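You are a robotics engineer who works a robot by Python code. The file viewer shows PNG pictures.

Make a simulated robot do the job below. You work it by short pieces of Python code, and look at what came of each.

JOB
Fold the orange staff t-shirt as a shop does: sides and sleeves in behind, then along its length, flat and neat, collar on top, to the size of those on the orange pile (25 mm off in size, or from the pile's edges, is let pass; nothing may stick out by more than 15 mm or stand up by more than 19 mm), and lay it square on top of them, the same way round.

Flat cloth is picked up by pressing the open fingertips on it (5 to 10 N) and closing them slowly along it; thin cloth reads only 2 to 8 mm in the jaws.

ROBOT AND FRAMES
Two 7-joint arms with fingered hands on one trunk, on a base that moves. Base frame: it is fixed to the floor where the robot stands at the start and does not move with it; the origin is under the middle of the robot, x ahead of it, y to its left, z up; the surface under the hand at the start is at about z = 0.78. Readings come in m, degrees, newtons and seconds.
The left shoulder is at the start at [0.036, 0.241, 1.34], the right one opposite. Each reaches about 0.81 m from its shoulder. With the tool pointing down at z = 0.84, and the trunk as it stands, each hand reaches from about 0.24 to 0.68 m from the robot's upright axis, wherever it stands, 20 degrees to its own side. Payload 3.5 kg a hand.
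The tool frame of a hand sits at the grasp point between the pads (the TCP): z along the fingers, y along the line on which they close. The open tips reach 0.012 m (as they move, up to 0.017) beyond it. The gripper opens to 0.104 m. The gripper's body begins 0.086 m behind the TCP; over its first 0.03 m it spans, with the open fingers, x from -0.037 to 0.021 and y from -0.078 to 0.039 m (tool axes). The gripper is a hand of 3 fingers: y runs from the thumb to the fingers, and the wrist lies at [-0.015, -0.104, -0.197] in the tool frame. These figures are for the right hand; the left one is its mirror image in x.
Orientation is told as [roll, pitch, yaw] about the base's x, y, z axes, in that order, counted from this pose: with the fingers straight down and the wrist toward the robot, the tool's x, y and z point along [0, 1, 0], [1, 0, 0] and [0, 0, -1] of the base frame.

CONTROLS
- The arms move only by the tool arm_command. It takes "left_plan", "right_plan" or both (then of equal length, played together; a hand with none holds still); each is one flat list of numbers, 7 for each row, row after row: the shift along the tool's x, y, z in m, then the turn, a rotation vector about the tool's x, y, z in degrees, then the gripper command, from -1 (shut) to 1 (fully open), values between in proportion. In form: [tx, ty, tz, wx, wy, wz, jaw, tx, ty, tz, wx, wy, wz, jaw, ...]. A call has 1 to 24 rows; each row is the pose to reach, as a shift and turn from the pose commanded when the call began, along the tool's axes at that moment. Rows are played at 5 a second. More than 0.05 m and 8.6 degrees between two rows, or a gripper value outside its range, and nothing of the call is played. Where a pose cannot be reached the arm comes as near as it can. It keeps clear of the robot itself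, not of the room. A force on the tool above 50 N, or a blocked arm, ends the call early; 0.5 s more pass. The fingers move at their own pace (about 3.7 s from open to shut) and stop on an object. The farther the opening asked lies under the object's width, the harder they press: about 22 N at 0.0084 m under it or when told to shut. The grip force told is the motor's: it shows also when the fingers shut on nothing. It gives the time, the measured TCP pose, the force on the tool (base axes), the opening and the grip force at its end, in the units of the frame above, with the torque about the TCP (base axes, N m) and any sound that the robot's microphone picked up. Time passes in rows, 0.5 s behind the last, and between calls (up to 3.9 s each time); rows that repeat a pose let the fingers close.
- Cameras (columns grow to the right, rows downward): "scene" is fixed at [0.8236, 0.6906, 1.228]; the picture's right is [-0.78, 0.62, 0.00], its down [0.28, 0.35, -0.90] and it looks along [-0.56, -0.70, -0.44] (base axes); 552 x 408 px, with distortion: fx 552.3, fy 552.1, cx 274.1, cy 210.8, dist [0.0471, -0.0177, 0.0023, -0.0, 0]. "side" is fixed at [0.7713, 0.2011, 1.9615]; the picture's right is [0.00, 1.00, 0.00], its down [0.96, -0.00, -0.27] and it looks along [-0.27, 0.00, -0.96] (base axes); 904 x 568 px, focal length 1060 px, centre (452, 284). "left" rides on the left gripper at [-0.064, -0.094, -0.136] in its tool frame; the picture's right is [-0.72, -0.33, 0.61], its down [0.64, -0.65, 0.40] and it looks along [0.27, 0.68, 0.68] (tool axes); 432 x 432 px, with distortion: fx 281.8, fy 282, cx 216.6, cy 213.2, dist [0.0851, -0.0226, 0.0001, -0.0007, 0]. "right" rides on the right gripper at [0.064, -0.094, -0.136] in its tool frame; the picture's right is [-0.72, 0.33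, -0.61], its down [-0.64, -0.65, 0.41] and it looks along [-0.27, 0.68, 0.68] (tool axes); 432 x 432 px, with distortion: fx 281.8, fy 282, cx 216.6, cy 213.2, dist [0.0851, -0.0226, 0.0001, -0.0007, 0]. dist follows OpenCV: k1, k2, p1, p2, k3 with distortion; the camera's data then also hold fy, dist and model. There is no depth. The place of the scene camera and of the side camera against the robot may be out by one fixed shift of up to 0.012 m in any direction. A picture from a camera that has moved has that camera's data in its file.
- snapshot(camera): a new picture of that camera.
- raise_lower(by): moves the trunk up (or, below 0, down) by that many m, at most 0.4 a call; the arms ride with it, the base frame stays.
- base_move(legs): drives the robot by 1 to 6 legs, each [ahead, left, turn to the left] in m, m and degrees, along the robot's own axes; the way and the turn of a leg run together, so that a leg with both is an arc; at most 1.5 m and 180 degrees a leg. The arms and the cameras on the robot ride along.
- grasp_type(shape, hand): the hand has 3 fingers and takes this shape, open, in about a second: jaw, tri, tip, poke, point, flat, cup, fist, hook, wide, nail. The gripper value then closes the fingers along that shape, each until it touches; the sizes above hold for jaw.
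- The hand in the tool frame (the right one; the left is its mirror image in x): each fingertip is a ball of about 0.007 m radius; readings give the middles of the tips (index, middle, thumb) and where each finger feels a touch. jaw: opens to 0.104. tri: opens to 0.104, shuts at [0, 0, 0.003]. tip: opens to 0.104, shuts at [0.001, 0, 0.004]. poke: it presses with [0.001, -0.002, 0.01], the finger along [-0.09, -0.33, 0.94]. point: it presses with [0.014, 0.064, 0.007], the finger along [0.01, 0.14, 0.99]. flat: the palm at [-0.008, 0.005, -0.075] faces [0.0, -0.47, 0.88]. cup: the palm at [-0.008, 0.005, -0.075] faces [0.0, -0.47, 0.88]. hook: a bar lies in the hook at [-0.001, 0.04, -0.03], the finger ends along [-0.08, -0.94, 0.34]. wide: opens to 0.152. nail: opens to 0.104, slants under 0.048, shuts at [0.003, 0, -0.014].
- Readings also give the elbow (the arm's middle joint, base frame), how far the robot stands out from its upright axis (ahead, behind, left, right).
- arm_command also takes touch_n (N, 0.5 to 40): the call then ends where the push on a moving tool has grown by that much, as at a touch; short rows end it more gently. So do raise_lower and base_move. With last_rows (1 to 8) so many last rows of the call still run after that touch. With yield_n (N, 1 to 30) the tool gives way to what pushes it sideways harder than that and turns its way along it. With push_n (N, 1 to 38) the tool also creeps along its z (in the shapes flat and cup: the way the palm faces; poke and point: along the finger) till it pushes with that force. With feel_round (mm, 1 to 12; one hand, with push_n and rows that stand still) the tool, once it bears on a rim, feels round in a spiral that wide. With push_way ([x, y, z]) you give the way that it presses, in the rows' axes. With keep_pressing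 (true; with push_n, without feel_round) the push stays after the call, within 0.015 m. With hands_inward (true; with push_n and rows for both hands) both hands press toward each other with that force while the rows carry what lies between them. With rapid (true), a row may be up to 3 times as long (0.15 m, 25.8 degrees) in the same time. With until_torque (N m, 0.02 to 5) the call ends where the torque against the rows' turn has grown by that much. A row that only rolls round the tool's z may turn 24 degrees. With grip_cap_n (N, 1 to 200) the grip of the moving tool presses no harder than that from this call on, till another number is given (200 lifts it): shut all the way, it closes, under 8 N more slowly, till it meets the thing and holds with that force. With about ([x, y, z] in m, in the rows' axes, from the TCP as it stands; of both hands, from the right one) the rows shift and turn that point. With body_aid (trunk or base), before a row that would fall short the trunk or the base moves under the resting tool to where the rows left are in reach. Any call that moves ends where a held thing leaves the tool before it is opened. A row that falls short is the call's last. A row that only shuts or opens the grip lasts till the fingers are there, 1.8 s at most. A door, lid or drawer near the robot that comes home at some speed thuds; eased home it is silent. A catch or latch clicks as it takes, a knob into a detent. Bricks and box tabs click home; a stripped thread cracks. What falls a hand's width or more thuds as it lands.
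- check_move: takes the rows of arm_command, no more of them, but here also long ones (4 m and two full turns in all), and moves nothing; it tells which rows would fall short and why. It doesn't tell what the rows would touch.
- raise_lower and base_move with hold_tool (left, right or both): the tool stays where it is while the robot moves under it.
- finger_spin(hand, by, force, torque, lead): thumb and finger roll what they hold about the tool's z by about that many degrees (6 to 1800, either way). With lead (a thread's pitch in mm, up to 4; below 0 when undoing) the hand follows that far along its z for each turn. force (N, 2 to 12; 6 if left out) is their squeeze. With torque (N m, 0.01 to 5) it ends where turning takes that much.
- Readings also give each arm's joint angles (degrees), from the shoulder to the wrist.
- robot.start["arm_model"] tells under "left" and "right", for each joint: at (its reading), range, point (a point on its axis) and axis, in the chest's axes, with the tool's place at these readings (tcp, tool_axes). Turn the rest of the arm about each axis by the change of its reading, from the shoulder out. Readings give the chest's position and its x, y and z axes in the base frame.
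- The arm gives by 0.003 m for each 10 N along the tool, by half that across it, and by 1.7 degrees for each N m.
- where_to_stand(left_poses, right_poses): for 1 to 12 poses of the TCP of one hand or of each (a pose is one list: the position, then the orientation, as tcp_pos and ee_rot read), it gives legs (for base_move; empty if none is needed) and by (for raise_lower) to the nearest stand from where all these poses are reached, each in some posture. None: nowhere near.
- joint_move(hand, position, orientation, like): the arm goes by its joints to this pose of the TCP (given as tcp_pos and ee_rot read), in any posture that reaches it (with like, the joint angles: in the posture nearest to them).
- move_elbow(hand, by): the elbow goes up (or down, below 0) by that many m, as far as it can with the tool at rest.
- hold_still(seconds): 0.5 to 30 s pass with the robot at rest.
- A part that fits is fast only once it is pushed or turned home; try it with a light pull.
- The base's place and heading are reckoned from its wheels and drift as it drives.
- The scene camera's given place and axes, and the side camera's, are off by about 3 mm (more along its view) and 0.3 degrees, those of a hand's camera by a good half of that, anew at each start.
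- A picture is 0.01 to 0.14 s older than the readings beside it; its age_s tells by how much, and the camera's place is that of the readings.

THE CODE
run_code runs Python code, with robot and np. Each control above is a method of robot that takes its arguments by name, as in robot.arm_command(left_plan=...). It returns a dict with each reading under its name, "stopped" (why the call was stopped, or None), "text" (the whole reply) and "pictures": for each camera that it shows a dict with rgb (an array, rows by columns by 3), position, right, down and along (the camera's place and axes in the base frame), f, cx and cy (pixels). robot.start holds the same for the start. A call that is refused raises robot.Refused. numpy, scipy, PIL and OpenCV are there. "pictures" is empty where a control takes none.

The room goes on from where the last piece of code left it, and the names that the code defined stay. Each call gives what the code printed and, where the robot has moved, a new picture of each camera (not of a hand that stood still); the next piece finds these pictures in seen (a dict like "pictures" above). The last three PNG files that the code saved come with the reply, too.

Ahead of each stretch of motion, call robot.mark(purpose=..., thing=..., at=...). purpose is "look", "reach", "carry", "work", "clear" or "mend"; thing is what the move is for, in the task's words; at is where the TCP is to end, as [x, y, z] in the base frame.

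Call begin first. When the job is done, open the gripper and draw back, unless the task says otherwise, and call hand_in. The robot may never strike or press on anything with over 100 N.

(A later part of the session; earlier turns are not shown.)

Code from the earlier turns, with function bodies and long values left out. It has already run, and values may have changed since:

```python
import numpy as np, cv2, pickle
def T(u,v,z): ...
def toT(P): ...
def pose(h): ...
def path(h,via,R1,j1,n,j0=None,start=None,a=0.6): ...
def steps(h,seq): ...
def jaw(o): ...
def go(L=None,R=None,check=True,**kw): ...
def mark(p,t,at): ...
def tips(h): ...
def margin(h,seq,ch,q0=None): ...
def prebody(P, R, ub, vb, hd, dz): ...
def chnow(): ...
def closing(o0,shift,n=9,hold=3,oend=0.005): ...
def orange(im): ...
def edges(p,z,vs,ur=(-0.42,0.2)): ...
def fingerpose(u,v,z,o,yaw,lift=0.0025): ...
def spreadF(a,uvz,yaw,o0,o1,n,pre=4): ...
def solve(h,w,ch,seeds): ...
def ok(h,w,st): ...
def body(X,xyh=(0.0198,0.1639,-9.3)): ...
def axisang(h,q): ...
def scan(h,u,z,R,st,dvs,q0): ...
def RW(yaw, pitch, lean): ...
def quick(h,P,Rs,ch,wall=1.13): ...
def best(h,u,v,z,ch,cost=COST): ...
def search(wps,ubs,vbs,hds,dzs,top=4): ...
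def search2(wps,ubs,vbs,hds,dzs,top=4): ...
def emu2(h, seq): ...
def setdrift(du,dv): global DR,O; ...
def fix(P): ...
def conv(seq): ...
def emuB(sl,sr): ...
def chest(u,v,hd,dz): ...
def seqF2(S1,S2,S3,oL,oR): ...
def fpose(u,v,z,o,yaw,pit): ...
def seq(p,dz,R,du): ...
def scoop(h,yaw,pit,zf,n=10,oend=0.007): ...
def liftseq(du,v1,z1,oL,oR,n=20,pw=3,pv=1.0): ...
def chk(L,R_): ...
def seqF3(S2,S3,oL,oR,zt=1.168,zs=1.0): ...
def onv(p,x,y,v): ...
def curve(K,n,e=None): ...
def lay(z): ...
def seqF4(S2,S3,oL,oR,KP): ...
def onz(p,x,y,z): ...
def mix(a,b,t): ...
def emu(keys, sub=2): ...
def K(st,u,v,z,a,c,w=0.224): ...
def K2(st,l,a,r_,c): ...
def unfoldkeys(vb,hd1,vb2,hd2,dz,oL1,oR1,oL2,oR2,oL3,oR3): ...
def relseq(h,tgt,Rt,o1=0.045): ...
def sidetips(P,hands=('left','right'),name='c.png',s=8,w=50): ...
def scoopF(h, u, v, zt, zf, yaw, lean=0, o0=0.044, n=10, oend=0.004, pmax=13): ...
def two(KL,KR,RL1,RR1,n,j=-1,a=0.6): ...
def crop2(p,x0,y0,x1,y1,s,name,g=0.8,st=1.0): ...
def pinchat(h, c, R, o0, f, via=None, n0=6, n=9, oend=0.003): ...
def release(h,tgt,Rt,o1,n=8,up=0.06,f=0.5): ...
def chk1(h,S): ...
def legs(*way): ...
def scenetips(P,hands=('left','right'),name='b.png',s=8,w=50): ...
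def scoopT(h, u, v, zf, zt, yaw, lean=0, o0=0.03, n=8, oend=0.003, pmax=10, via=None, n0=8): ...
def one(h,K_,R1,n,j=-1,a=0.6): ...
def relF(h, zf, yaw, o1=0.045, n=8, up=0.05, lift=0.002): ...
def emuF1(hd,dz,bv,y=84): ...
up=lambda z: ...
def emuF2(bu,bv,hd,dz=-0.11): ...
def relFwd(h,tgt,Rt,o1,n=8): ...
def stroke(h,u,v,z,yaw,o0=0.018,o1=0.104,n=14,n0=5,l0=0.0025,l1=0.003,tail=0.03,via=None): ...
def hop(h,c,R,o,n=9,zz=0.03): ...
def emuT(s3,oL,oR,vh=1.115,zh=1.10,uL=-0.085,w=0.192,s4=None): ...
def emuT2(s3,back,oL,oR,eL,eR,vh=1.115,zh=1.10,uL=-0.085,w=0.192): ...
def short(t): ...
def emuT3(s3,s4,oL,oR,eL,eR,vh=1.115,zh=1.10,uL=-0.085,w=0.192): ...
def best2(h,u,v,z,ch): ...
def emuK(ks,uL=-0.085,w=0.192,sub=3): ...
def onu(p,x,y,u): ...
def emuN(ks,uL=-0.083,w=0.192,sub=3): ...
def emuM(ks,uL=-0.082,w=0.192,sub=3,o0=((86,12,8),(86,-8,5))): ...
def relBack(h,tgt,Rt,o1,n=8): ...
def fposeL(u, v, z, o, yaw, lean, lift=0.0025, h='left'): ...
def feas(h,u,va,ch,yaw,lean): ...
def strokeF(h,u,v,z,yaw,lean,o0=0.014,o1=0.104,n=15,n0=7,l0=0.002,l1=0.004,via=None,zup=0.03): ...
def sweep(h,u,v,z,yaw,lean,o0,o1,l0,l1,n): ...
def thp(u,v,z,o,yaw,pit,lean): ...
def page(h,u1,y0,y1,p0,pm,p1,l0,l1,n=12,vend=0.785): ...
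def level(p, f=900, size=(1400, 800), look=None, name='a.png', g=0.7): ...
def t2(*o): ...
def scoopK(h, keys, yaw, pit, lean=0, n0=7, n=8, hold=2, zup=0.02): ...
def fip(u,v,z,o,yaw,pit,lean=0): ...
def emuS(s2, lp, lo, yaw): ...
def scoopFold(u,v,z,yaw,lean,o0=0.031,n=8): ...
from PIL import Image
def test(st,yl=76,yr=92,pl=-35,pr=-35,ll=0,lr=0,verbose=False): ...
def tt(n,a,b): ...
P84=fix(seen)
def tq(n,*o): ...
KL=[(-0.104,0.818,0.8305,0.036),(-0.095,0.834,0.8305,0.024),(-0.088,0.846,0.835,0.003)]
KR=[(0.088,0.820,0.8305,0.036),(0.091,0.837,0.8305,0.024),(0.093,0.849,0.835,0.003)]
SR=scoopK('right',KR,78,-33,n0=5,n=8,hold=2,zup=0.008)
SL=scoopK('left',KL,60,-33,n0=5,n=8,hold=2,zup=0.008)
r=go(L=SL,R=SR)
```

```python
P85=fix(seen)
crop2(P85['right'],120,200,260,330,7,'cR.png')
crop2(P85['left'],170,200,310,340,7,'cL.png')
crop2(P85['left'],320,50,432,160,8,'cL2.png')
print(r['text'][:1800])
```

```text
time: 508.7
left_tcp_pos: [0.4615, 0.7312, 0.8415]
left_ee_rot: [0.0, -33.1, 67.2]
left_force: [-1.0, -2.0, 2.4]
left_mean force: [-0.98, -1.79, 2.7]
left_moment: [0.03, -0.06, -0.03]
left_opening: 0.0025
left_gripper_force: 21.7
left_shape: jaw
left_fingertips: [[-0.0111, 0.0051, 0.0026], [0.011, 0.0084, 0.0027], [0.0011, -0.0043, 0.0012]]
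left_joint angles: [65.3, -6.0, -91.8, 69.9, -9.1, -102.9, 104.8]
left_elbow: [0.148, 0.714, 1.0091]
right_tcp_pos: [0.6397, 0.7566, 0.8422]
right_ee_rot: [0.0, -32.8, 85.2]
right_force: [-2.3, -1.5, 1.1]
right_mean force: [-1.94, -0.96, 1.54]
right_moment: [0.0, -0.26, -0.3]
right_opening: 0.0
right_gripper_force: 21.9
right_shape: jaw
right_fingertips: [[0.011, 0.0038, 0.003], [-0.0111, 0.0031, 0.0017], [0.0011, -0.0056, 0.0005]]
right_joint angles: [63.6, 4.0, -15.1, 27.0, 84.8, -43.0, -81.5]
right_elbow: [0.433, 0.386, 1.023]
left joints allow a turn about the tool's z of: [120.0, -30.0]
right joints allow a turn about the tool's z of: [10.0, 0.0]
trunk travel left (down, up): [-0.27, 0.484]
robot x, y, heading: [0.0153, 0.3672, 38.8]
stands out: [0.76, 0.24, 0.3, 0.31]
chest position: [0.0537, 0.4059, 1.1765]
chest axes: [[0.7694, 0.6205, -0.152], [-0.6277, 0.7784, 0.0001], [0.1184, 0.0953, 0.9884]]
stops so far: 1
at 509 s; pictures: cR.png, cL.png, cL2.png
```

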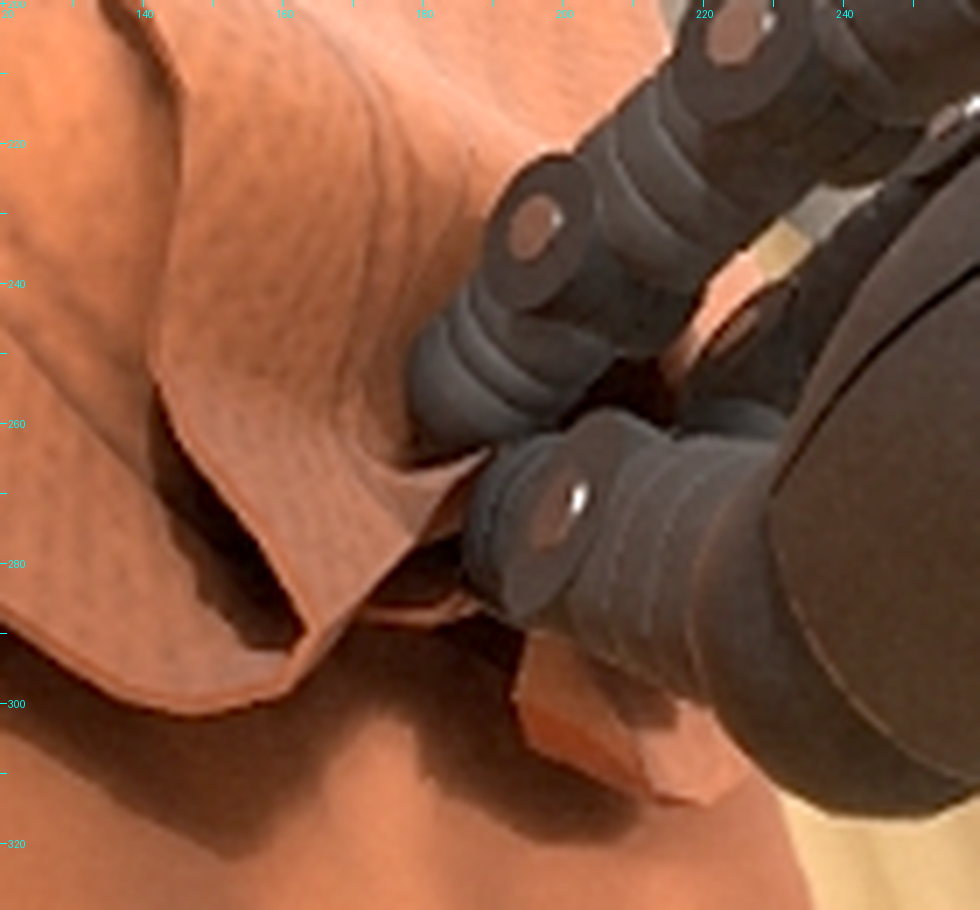

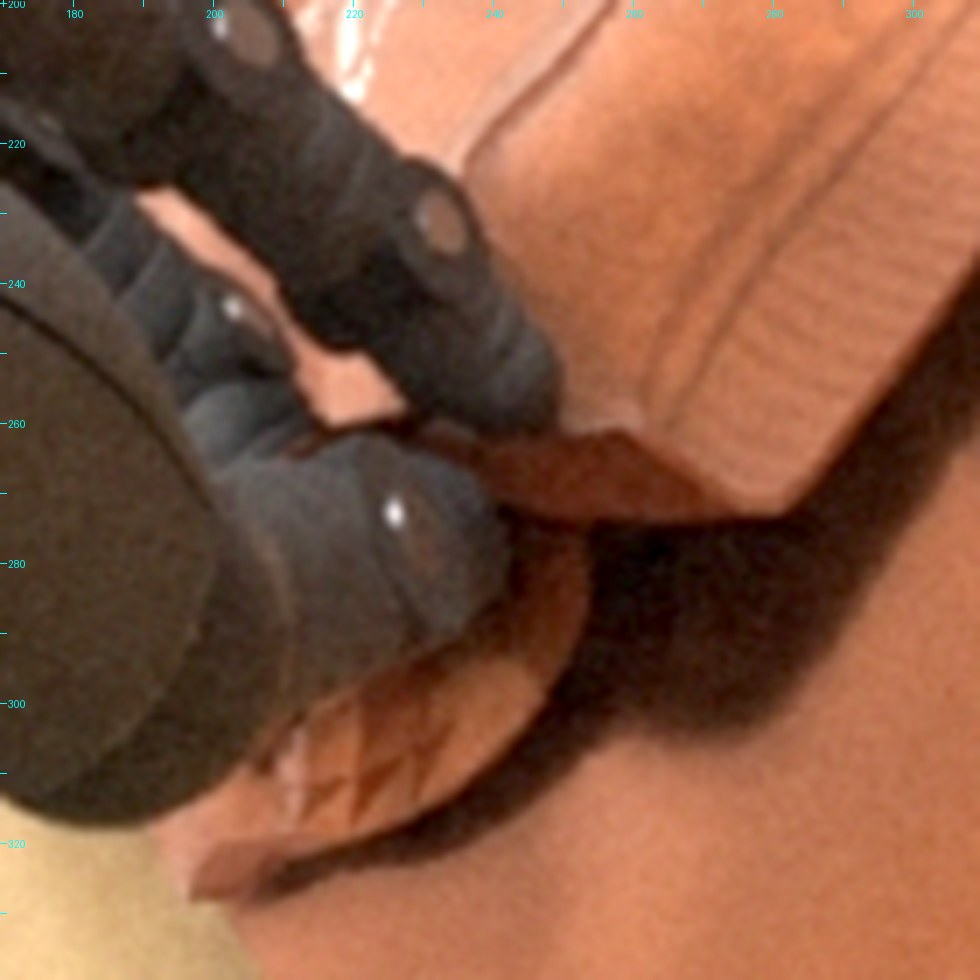

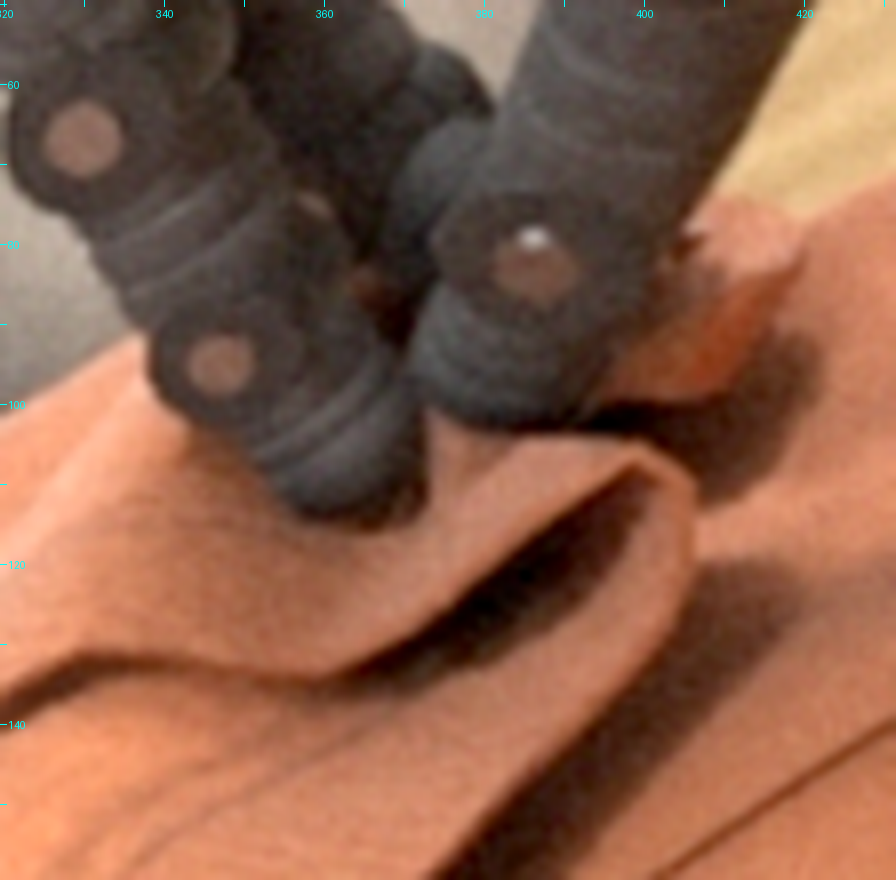

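```python
RL=pose('left')[1]; RR=pose('right')[1]
SL,SR=two([(-0.085,0.842,0.848),(-0.085,0.819,0.851)],[(0.095,0.847,0.848),(0.096,0.826,0.851)],RL,RR,7)
print(chk(SL,SR))
mark('work','top half of the orange t-shirt, drawn out to the length of the pile',SR[-1][0])
r=go(L=SL,R=SR)
print(r['stopped'])
```

```text
every row is in reach
t 510.8 stopped None
  left T [-0.084  0.82   0.851] rot [0.1, -33.1, 67.2] F [-0.9, 0.2, 1.0] open 0.0015 gf 22.0
  right T [0.096 0.827 0.851] rot [0.0, -32.8, 85.2] F [-2.0, -0.4, 1.3] open 0.0 gf 22.1
None
at 511 s; pictures: scene, right, left, side
```

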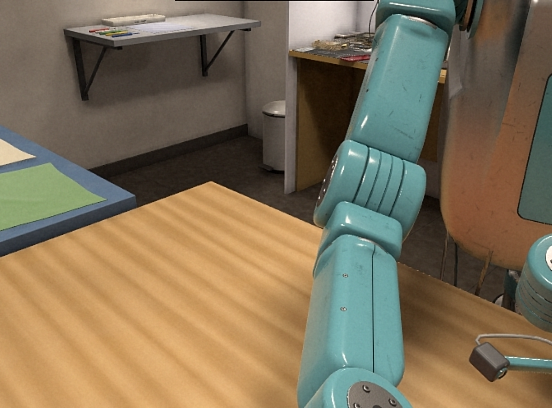

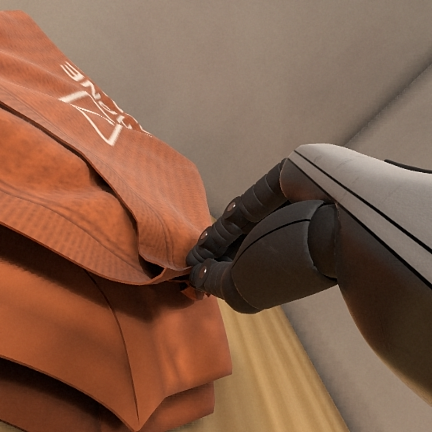

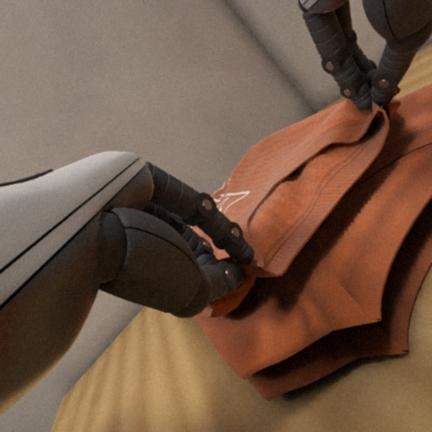

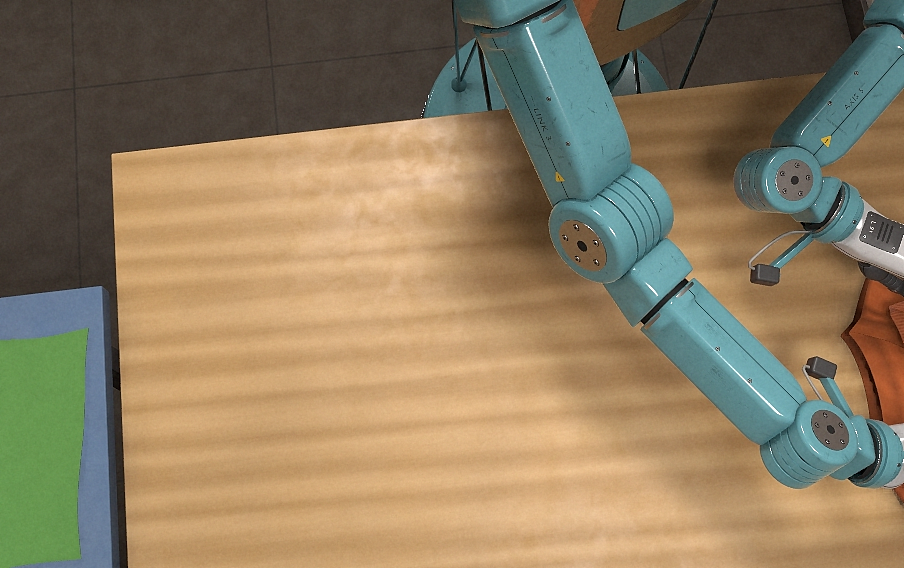

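```python
P86=fix(seen)
a=np.array(P85['right']['rgb']);b=np.array(P86['right']['rgb'])
im=np.hstack([a[0:230,0:230],b[0:230,0:230]]).astype('uint8')
Image.fromarray(im).resize((1610,805),Image.LANCZOS).save('cmp.png')
crop2(P86['right'],110,200,260,330,7,'cR.png')
crop2(P86['left'],170,60,432,340,4,'cL.png')
```

```text
at 511 s; pictures: cmp.png, cR.png, cL.png
```

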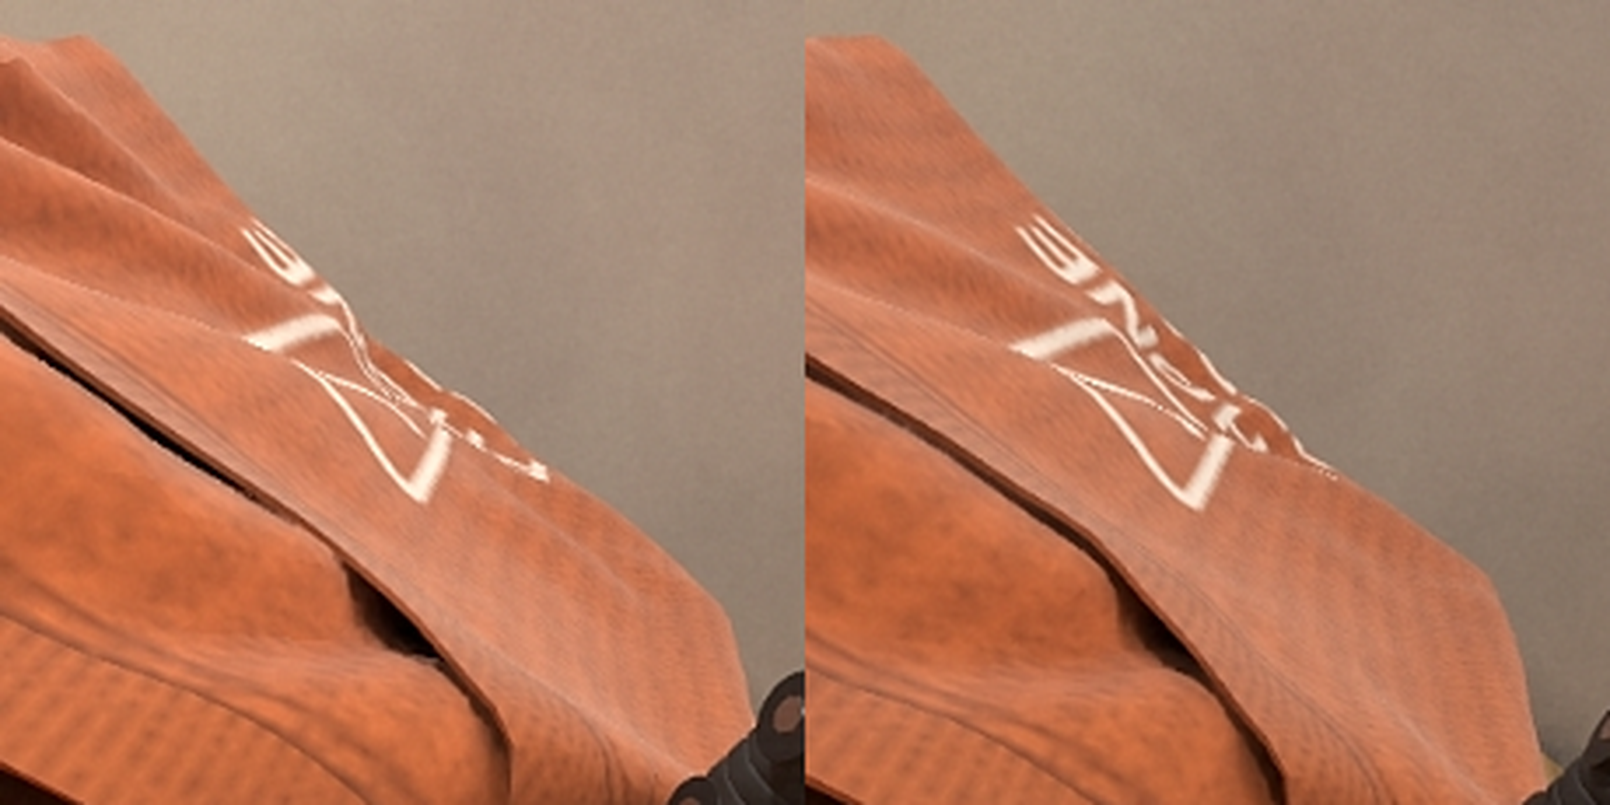

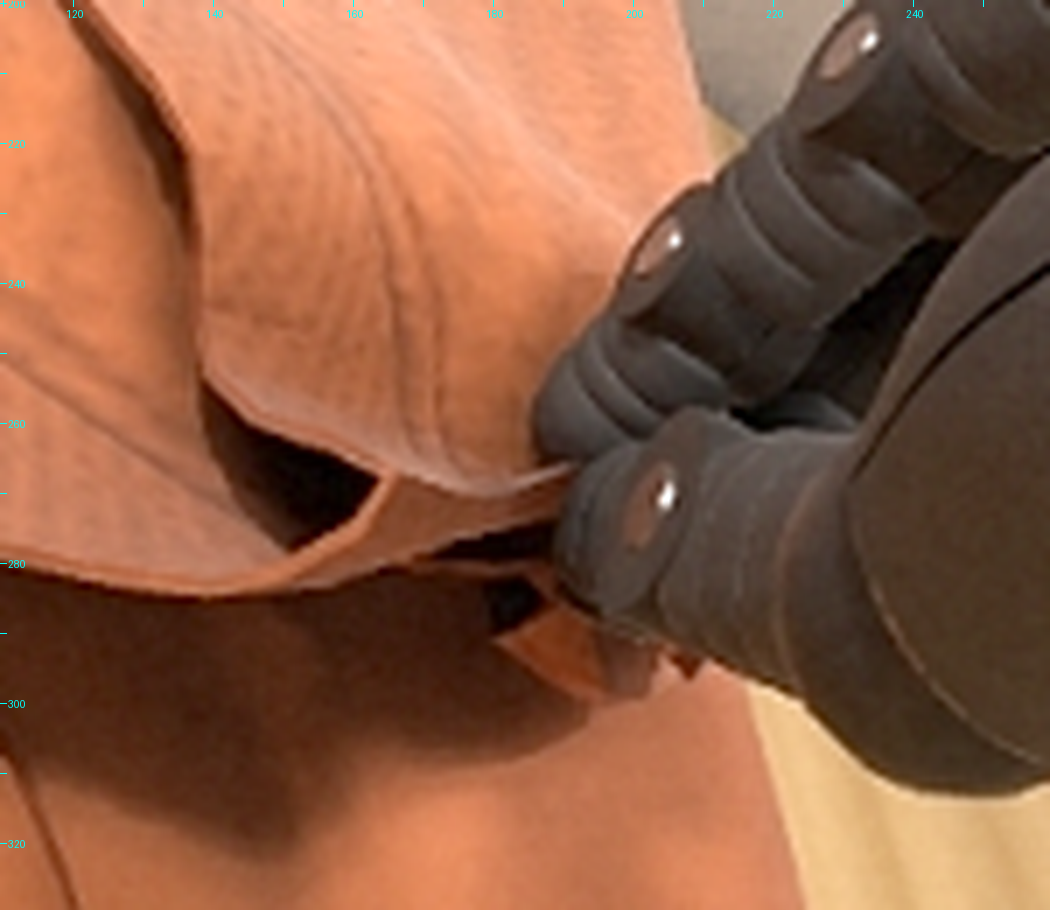

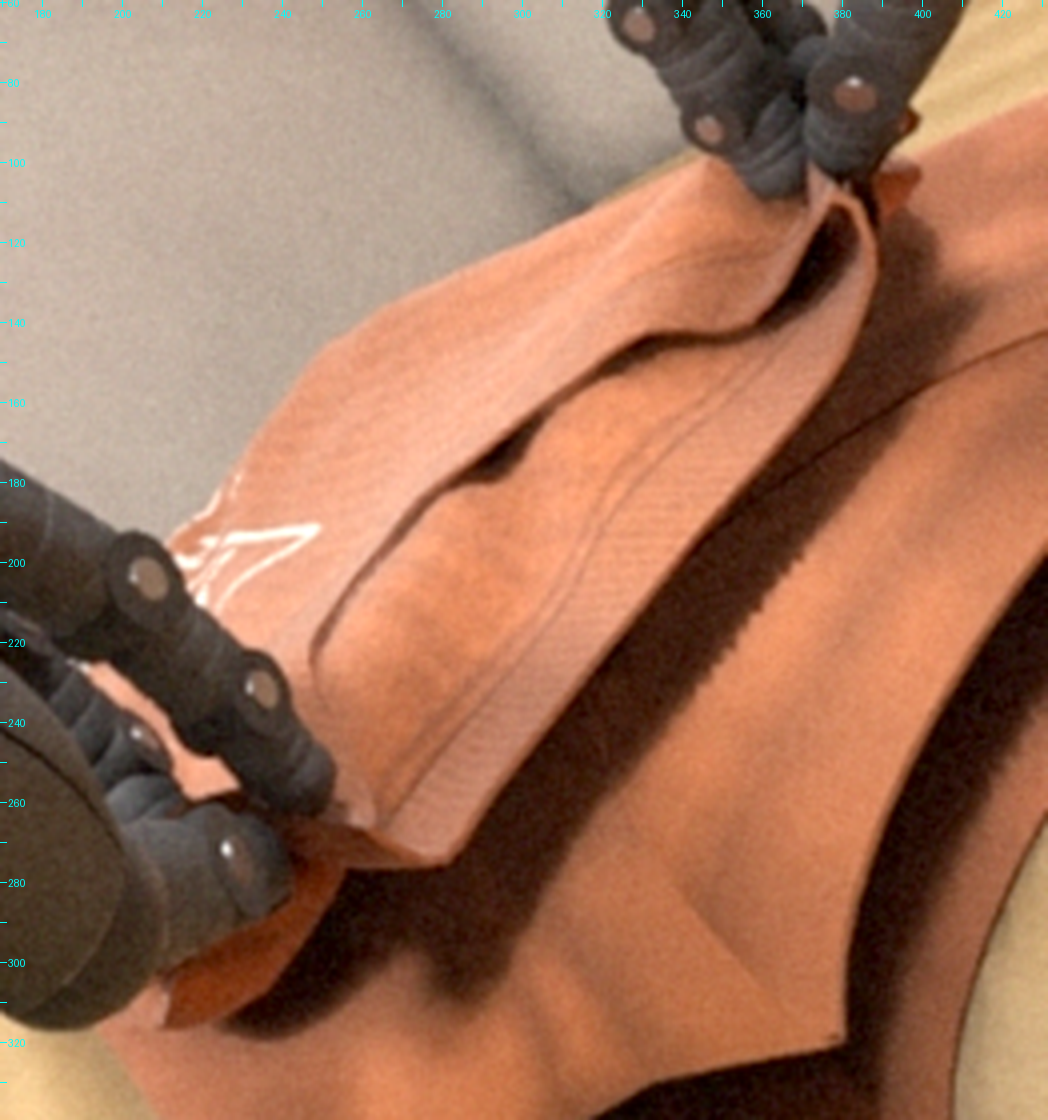

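```python
tq('print corner 84',(P84['right'],119,170),(P84['left'],256,205.5))
tq('print corner 85',(P85['right'],121,142.5),(P85['left'],250,184))
tq('print corner 86',(P86['right'],112.5,145),(P86['left'],249.5,191))
tq('far tip 86',(P86['right'],163,268),(P86['left'],378,108))
tq('far fold corner 85',(P85['right'],206,172),(P85['left'],265,130))
tq('far fold corner 86',(P86['right'],195,165),(P86['left'],251,145))
print(onz(P86['side'],889,308,0.835))
crop2(P86['side'],820,250,904,420,6,'cS.png')
```

```text
print corner 84 (array([0.02 , 0.989, 0.838]), array([0., 0.]))
print corner 85 (array([0.022, 0.988, 0.837]), array([0.001, 0.001]))
print corner 86 (array([0.02 , 0.966, 0.837]), array([0., 0.]))
far tip 86 (array([0.063, 0.806, 0.848]), array([0.001, 0.001]))
far fold corner 85 (array([0.125, 1.056, 0.859]), array([0.001, 0.001]))
far fold corner 86 (array([0.131, 1.094, 0.857]), array([0.001, 0.001]))
[-0.074  0.794  0.835]
at 511 s; pictures: cS.png
```

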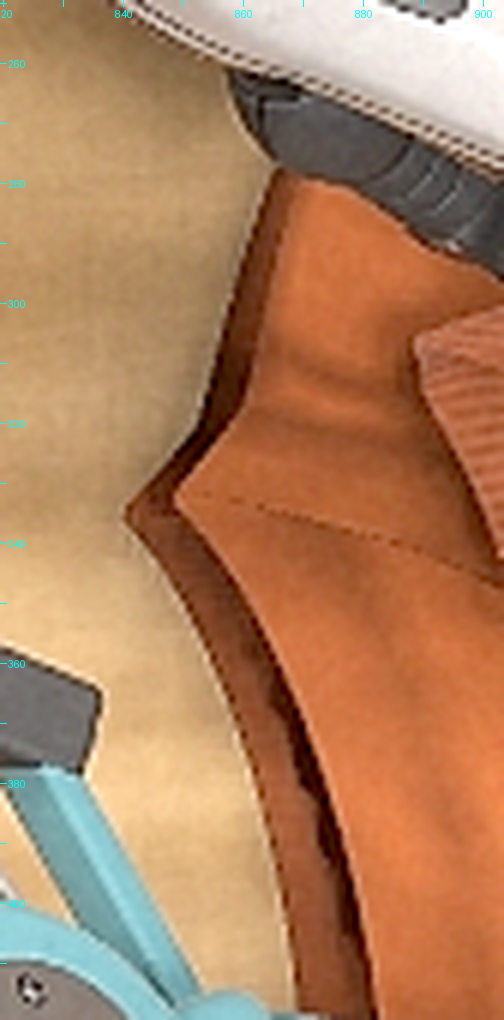

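```python
SL,SR=two([(-0.084,0.800,0.851),(-0.084,0.787,0.845)],[(0.097,0.803,0.851),(0.098,0.789,0.845)],RL,RR,8)
print(chk(SL,SR))
mark('work','top half of the orange t-shirt, drawn out to the length of the pile',SR[-1][0])
r=go(L=SL,R=SR)
print(r['stopped'])
```

```text
every row is in reach
t 518.2 stopped None
  left T [-0.084  0.787  0.846] rot [0.0, -33.1, 67.2] F [-0.5, 0.3, 1.2] open 0.0015 gf 21.9
  right T [0.098 0.789 0.846] rot [0.0, -32.8, 85.1] F [-2.1, 0.5, 0.8] open 0.0 gf 22.1
None
at 518 s; pictures: scene, right, left, side
```

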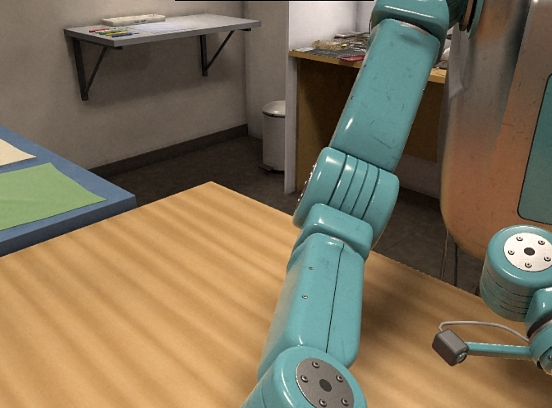

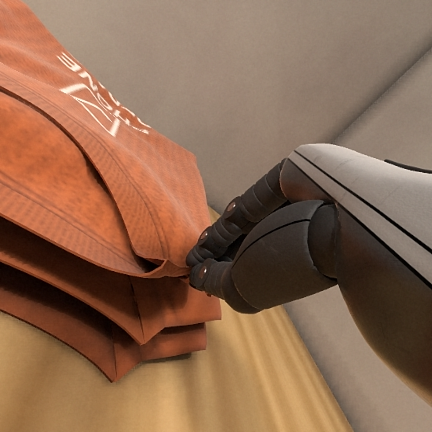

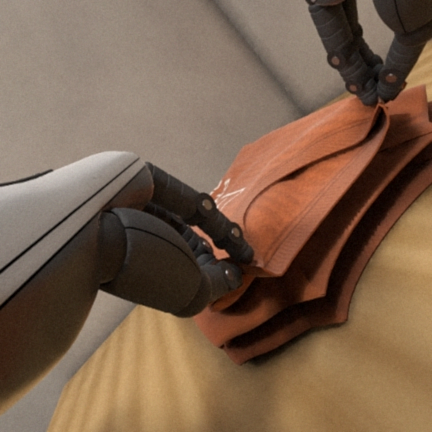

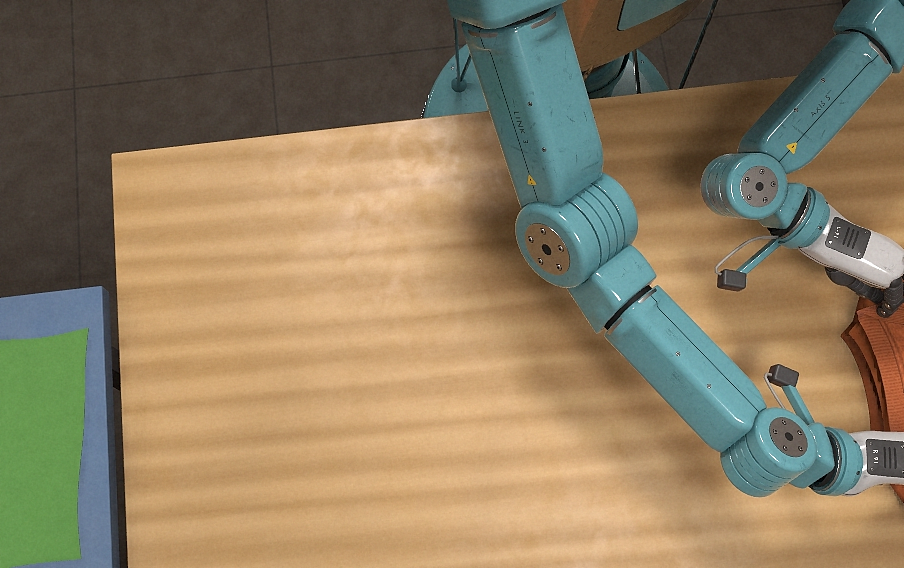

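```python
P87=fix(seen)
crop2(P87['right'],20,20,240,390,4,'cR.png')
crop2(P87['left'],170,60,432,380,4,'cL.png')
crop2(P87['side'],820,270,904,480,6,'cS.png')
tq('print corner 87',(P87['right'],114,136),(P87['left'],245,188))
tq('near tip',(P87['left'],282,275),(P87['side'],857,312))
tq('far tip',(P87['right'],164,262),(P87['left'],381,104))
tq('far fold corner',(P87['right'],194,154),(P87['left'],243,146))
```

```text
print corner 87 (array([0.019, 0.933, 0.839]), array([0., 0.]))
near tip (array([-0.072,  0.758,  0.832]), array([0.003, 0.003]))
far tip (array([0.065, 0.771, 0.844]), array([0., 0.]))
far fold corner (array([0.127, 1.078, 0.86 ]), array([0., 0.]))
at 518 s; pictures: cR.png, cL.png, cS.png
```

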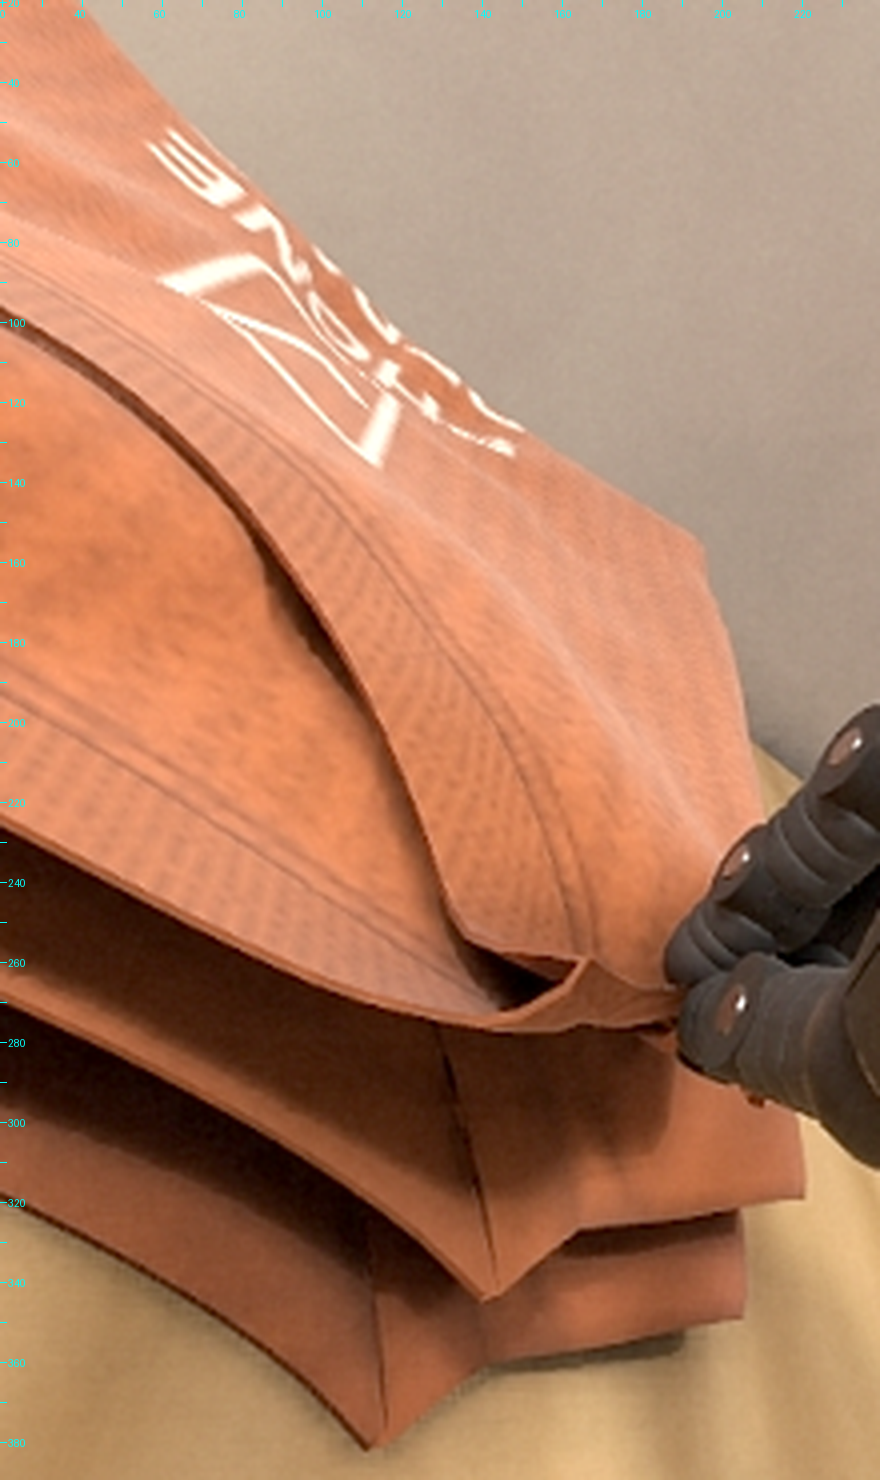

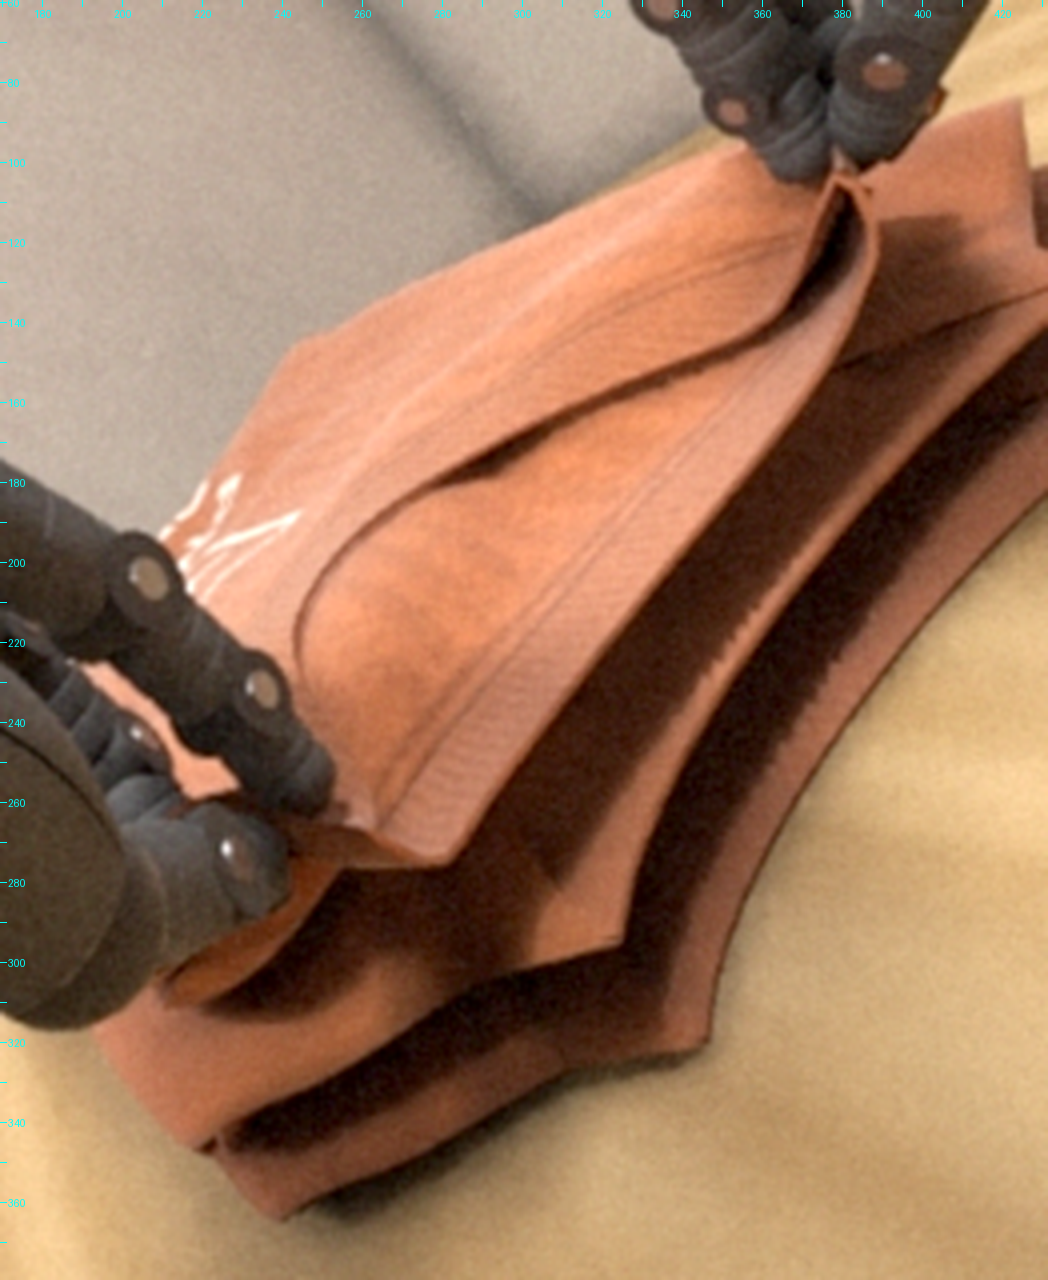

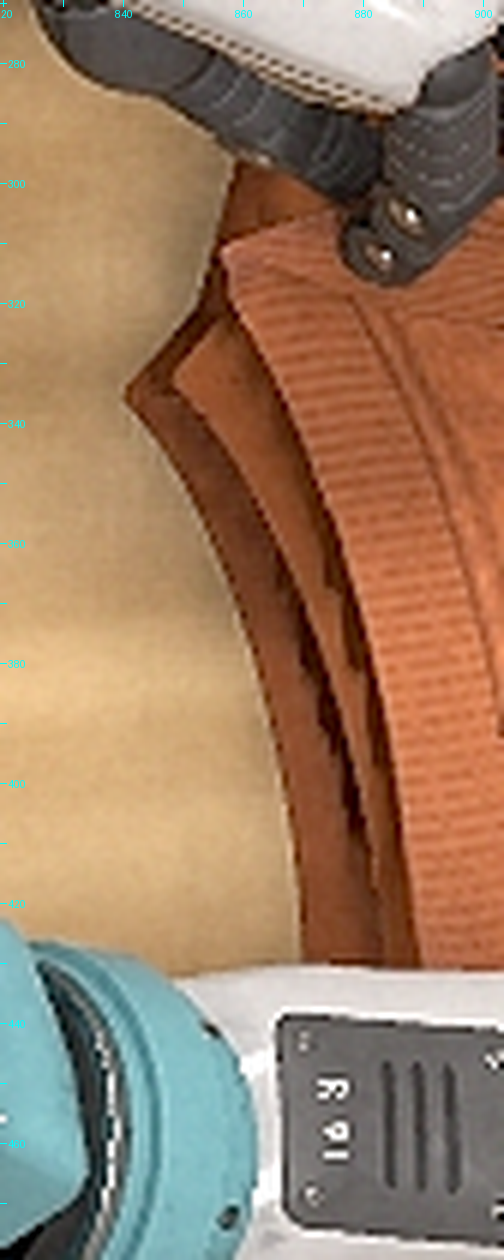

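```python
CAM={'left':(np.array([-0.064,-0.094,-0.136]),np.array([-0.72,-0.33,0.61]),np.array([0.64,-0.65,0.40]),np.array([0.27,0.68,0.68])),
     'right':(np.array([0.064,-0.094,-0.136]),np.array([-0.72,0.33,-0.61]),np.array([-0.64,-0.65,0.41]),np.array([-0.27,0.68,0.68]))}
def simproj(h,p,R,pts):
    c,rr,dd,aa=CAM[h]; C=p+R@c
    out=[]
    for q in pts:
        d=T(*q)-C; x=d@(R@rr)/(d@(R@aa)); y=d@(R@dd)/(d@(R@aa)); k=1+0.085*(x*x+y*y)
        out.append((int(216+282*x*k),int(213+282*y*k)))
    return out
PK=[(-0.125,0.79,0.83),(-0.06,0.757,0.83),(0.09,0.757,0.83),(0.155,0.79,0.83),(0.155,1.125,0.84),(-0.125,1.125,0.84)]
for pos,rot in [((-0.2,0.79,0.98),(60,-5,0)),((-0.22,0.82,1.0),(58,0,0)),((-0.24,0.85,1.0),(55,0,0))]:
    print('L',pos,rot,simproj('left',T(*pos),RW(*rot),PK))
for pos,rot in [((0.12,0.72,0.98),(70,-8,0)),((0.10,0.74,1.02),(72,0,0)),((0.09,0.76,1.03),(74,3,0)),((0.08,0.72,1.02),(72,0,0))]:
    print('R',pos,rot,simproj('right',T(*pos),RW(*rot),PK))
tl=[toT(t) for t in tips('left')]; tr=[toT(t) for t in tips('right')]
print(tl,tr)
print(toT(fip(0,0.8,0.84,0.002,60,-33)[0]))
```

```text
L (-0.2, 0.79, 0.98) (60, -5, 0) [(359, 252), (430, 200), (505, 58), (486, 12), (249, 71), (179, 193)]
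L (-0.22, 0.82, 1.0) (58, 0, 0) [(393, 238), (465, 183), (531, 37), (506, -9), (250, 55), (184, 185)]
L (-0.24, 0.85, 1.0) (55, 0, 0) [(434, 223), (511, 160), (566, 7), (531, -34), (255, 52), (194, 184)]
R (0.12, 0.72, 0.98) (70, -8, 0) [(-351, 131), (-187, 228), (79, 287), (147, 274), (173, 108), (-19, -34)]
R (0.1, 0.74, 1.02) (72, 0, 0) [(-204, 185), (-102, 257), (95, 302), (156, 288), (196, 116), (23, -8)]
R (0.09, 0.76, 1.03) (74, 3, 0) [(-169, 204), (-82, 272), (101, 316), (162, 303), (209, 125), (45, 5)]
R (0.08, 0.72, 1.02) (72, 0, 0) [(-134, 178), (-50, 243), (119, 289), (173, 278), (205, 116), (47, -1)]
[array([-0.071,  0.785,  0.845]), array([-0.09 ,  0.8  ,  0.848]), array([-0.086,  0.785,  0.843])] [array([0.094, 0.795, 0.844]), array([0.109, 0.792, 0.844]), array([0.1  , 0.786, 0.841])]
[-0.005  0.792  0.839]
at 518 s; pictures: none, as the robot has not moved
```

```python
for pos,rot in [((-0.19,0.76,1.02),(48,-3,0)),((-0.2,0.77,1.04),(45,0,0)),((-0.17,0.74,1.04),(52,0,0))]:
    print('L',pos,rot,simproj('left',T(*pos),RW(*rot),PK))
for pos,rot in [((0.07,0.72,1.02),(78,-2,0)),((0.06,0.72,1.03),(76,0,0))]:
    print('R',pos,rot,simproj('right',T(*pos),RW(*rot),PK))
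def relrows(h,yaw,tgt,Rt,n=9):
    tp=[toT(t) for t in tips(h)]
    p0=toT(pose(h)[0]); off=toT(fip(0,0.8,0.84,0.002,yaw,-33)[0])-np.array([0,0.8,0.84])
    f=p0-off
    S=[fip(f[0],f[1],f[2]+dz,o,yaw,pt) for dz,o,pt in [(-.002,.008,-32),(-.005,.014,-27),(-.007,.020,-22),(-.008,.026,-18),(-.006,.032,-15)]]
    q=toT(S[-1][0])
    S+=path(h,[T(q[0],q[1]-0.002,q[2]+0.035),T(*tgt)],Rt,jaw(0.05),n,j0=S[-1][2],start=(S[-1][0],S[-1][1]))
    return S
SL=relrows('left',60,(-0.19,0.765,1.02),RW(48,-3,0),10); SR=relrows('right',78,(0.07,0.72,1.02),RW(76,-2,0),10)
for a,b in zip(SL,SR): print(toT(a[0]),round(a[2],2),toT(b[0]),round(b[2],2))
print(steps('left',SL),steps('right',SR),chk(SL,SR))
```

```text
L (-0.19, 0.76, 1.02) (48, -3, 0) [(323, 261), (365, 213), (390, 106), (372, 75), (206, 119), (158, 232)]
L (-0.2, 0.77, 1.04) (45, 0, 0) [(329, 253), (366, 205), (383, 103), (363, 73), (199, 120), (158, 234)]
L (-0.17, 0.74, 1.04) (52, 0, 0) [(307, 269), (348, 226), (381, 122), (368, 85), (205, 113), (155, 226)]
R (0.07, 0.72, 1.02) (78, -2, 0) [(-91, 176), (-26, 241), (126, 299), (179, 293), (220, 139), (85, 30)]
R (0.06, 0.72, 1.03) (76, 0, 0) [(-76, 187), (-12, 247), (133, 298), (184, 290), (221, 134), (84, 27)]
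[-0.086  0.785  0.842] -0.85 [0.098 0.786 0.842] -0.85
[-0.087  0.782  0.839] -0.73 [0.097 0.783 0.839] -0.73
[-0.088  0.78   0.837] -0.62 [0.096 0.781 0.837] -0.62
[-0.09   0.777  0.836] -0.5 [0.096 0.778 0.836] -0.5
[-0.091  0.774  0.839] -0.38 [0.095 0.775 0.839] -0.38
[-0.092  0.774  0.843] -0.37 [0.095 0.774 0.843] -0.37
[-0.093  0.774  0.85 ] -0.34 [0.095 0.773 0.85 ] -0.34
[-0.097  0.773  0.862] -0.3 [0.094 0.771 0.862] -0.3
[-0.105  0.772  0.879] -0.26 [0.092 0.766 0.879] -0.26
[-0.116  0.771  0.901] -0.21 [0.089 0.76  0.901] -0.21
[-0.131  0.77   0.927] -0.17 [0.085 0.752 0.927] -0.17
[-0.148  0.768  0.955] -0.12 [0.081 0.743 0.955] -0.12
[-0.165  0.767  0.982] -0.09 [0.076 0.733 0.982] -0.09
[-0.18   0.766  1.004] -0.06 [0.073 0.726 1.004] -0.06
[-0.19   0.765  1.02 ] -0.04 [0.07 0.72 1.02] -0.04
(np.float64(0.033), np.float64(5.0)) (np.float64(0.03), np.float64(5.0)) every row is in reach
at 523 s; pictures: scene, side
```

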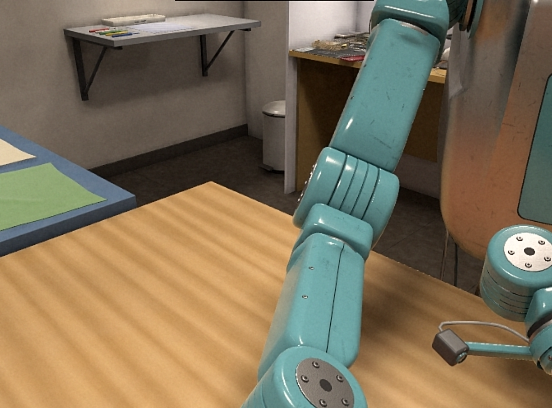

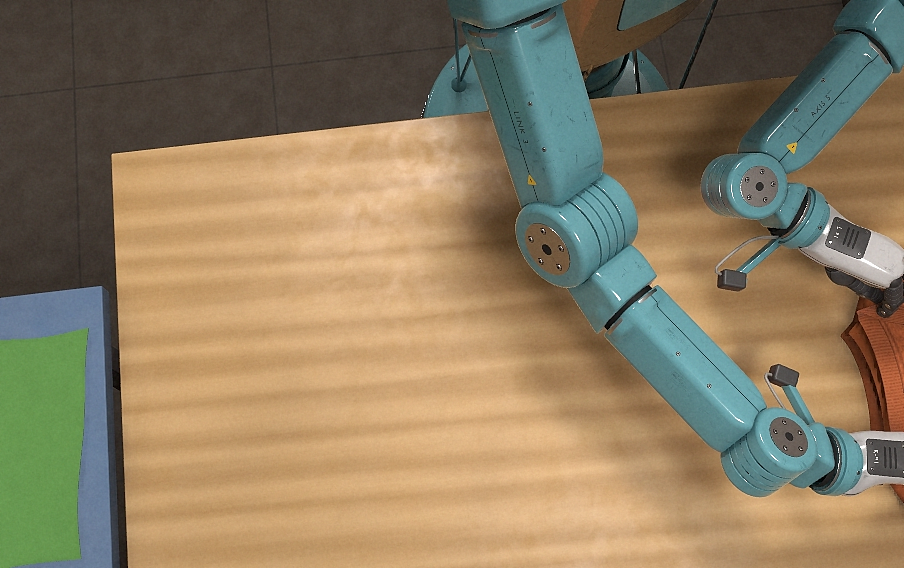

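```python
for pos,rot in [((-0.24,0.92,1.03),(45,0,0)),((-0.24,0.88,1.05),(55,5,0)),((-0.22,0.84,1.06),(60,8,0)),((-0.26,0.93,1.08),(42,0,0)),((-0.2,0.80,1.04),(62,10,0))]:
    print('L',pos,rot,simproj('left',T(*pos),RW(*rot),PK))
    SL=relrows('left',60,pos,RW(*rot),10); print(steps('left',SL),chk(SL,SR)[:150])
```

```text
L (-0.24, 0.92, 1.03) (45, 0, 0) [(522, 225), (590, 151), (587, 10), (530, -18), (256, 82), (216, 215)]
(np.float64(0.046), np.float64(5.0)) every row is in reach
L (-0.24, 0.88, 1.05) (55, 5, 0) [(462, 234), (536, 177), (587, 30), (552, -16), (267, 51), (211, 187)]
(np.float64(0.046), np.float64(5.0)) every row is in reach
L (-0.22, 0.84, 1.06) (60, 8, 0) [(405, 242), (470, 197), (537, 61), (518, 9), (259, 42), (196, 177)]
(np.float64(0.043), np.float64(5.0)) every row is in reach
L (-0.26, 0.93, 1.08) (42, 0, 0) [(522, 218), (573, 154), (559, 35), (509, 10), (265, 98), (236, 221)]
(np.float64(0.055), np.float64(5.0)) every row is in reach
L (-0.2, 0.8, 1.04) (62, 10, 0) [(353, 238), (412, 195), (481, 66), (470, 11), (234, 31), (169, 168)]
(np.float64(0.037), np.float64(5.0)) every row is in reach
at 529 s; pictures: scene, side
```

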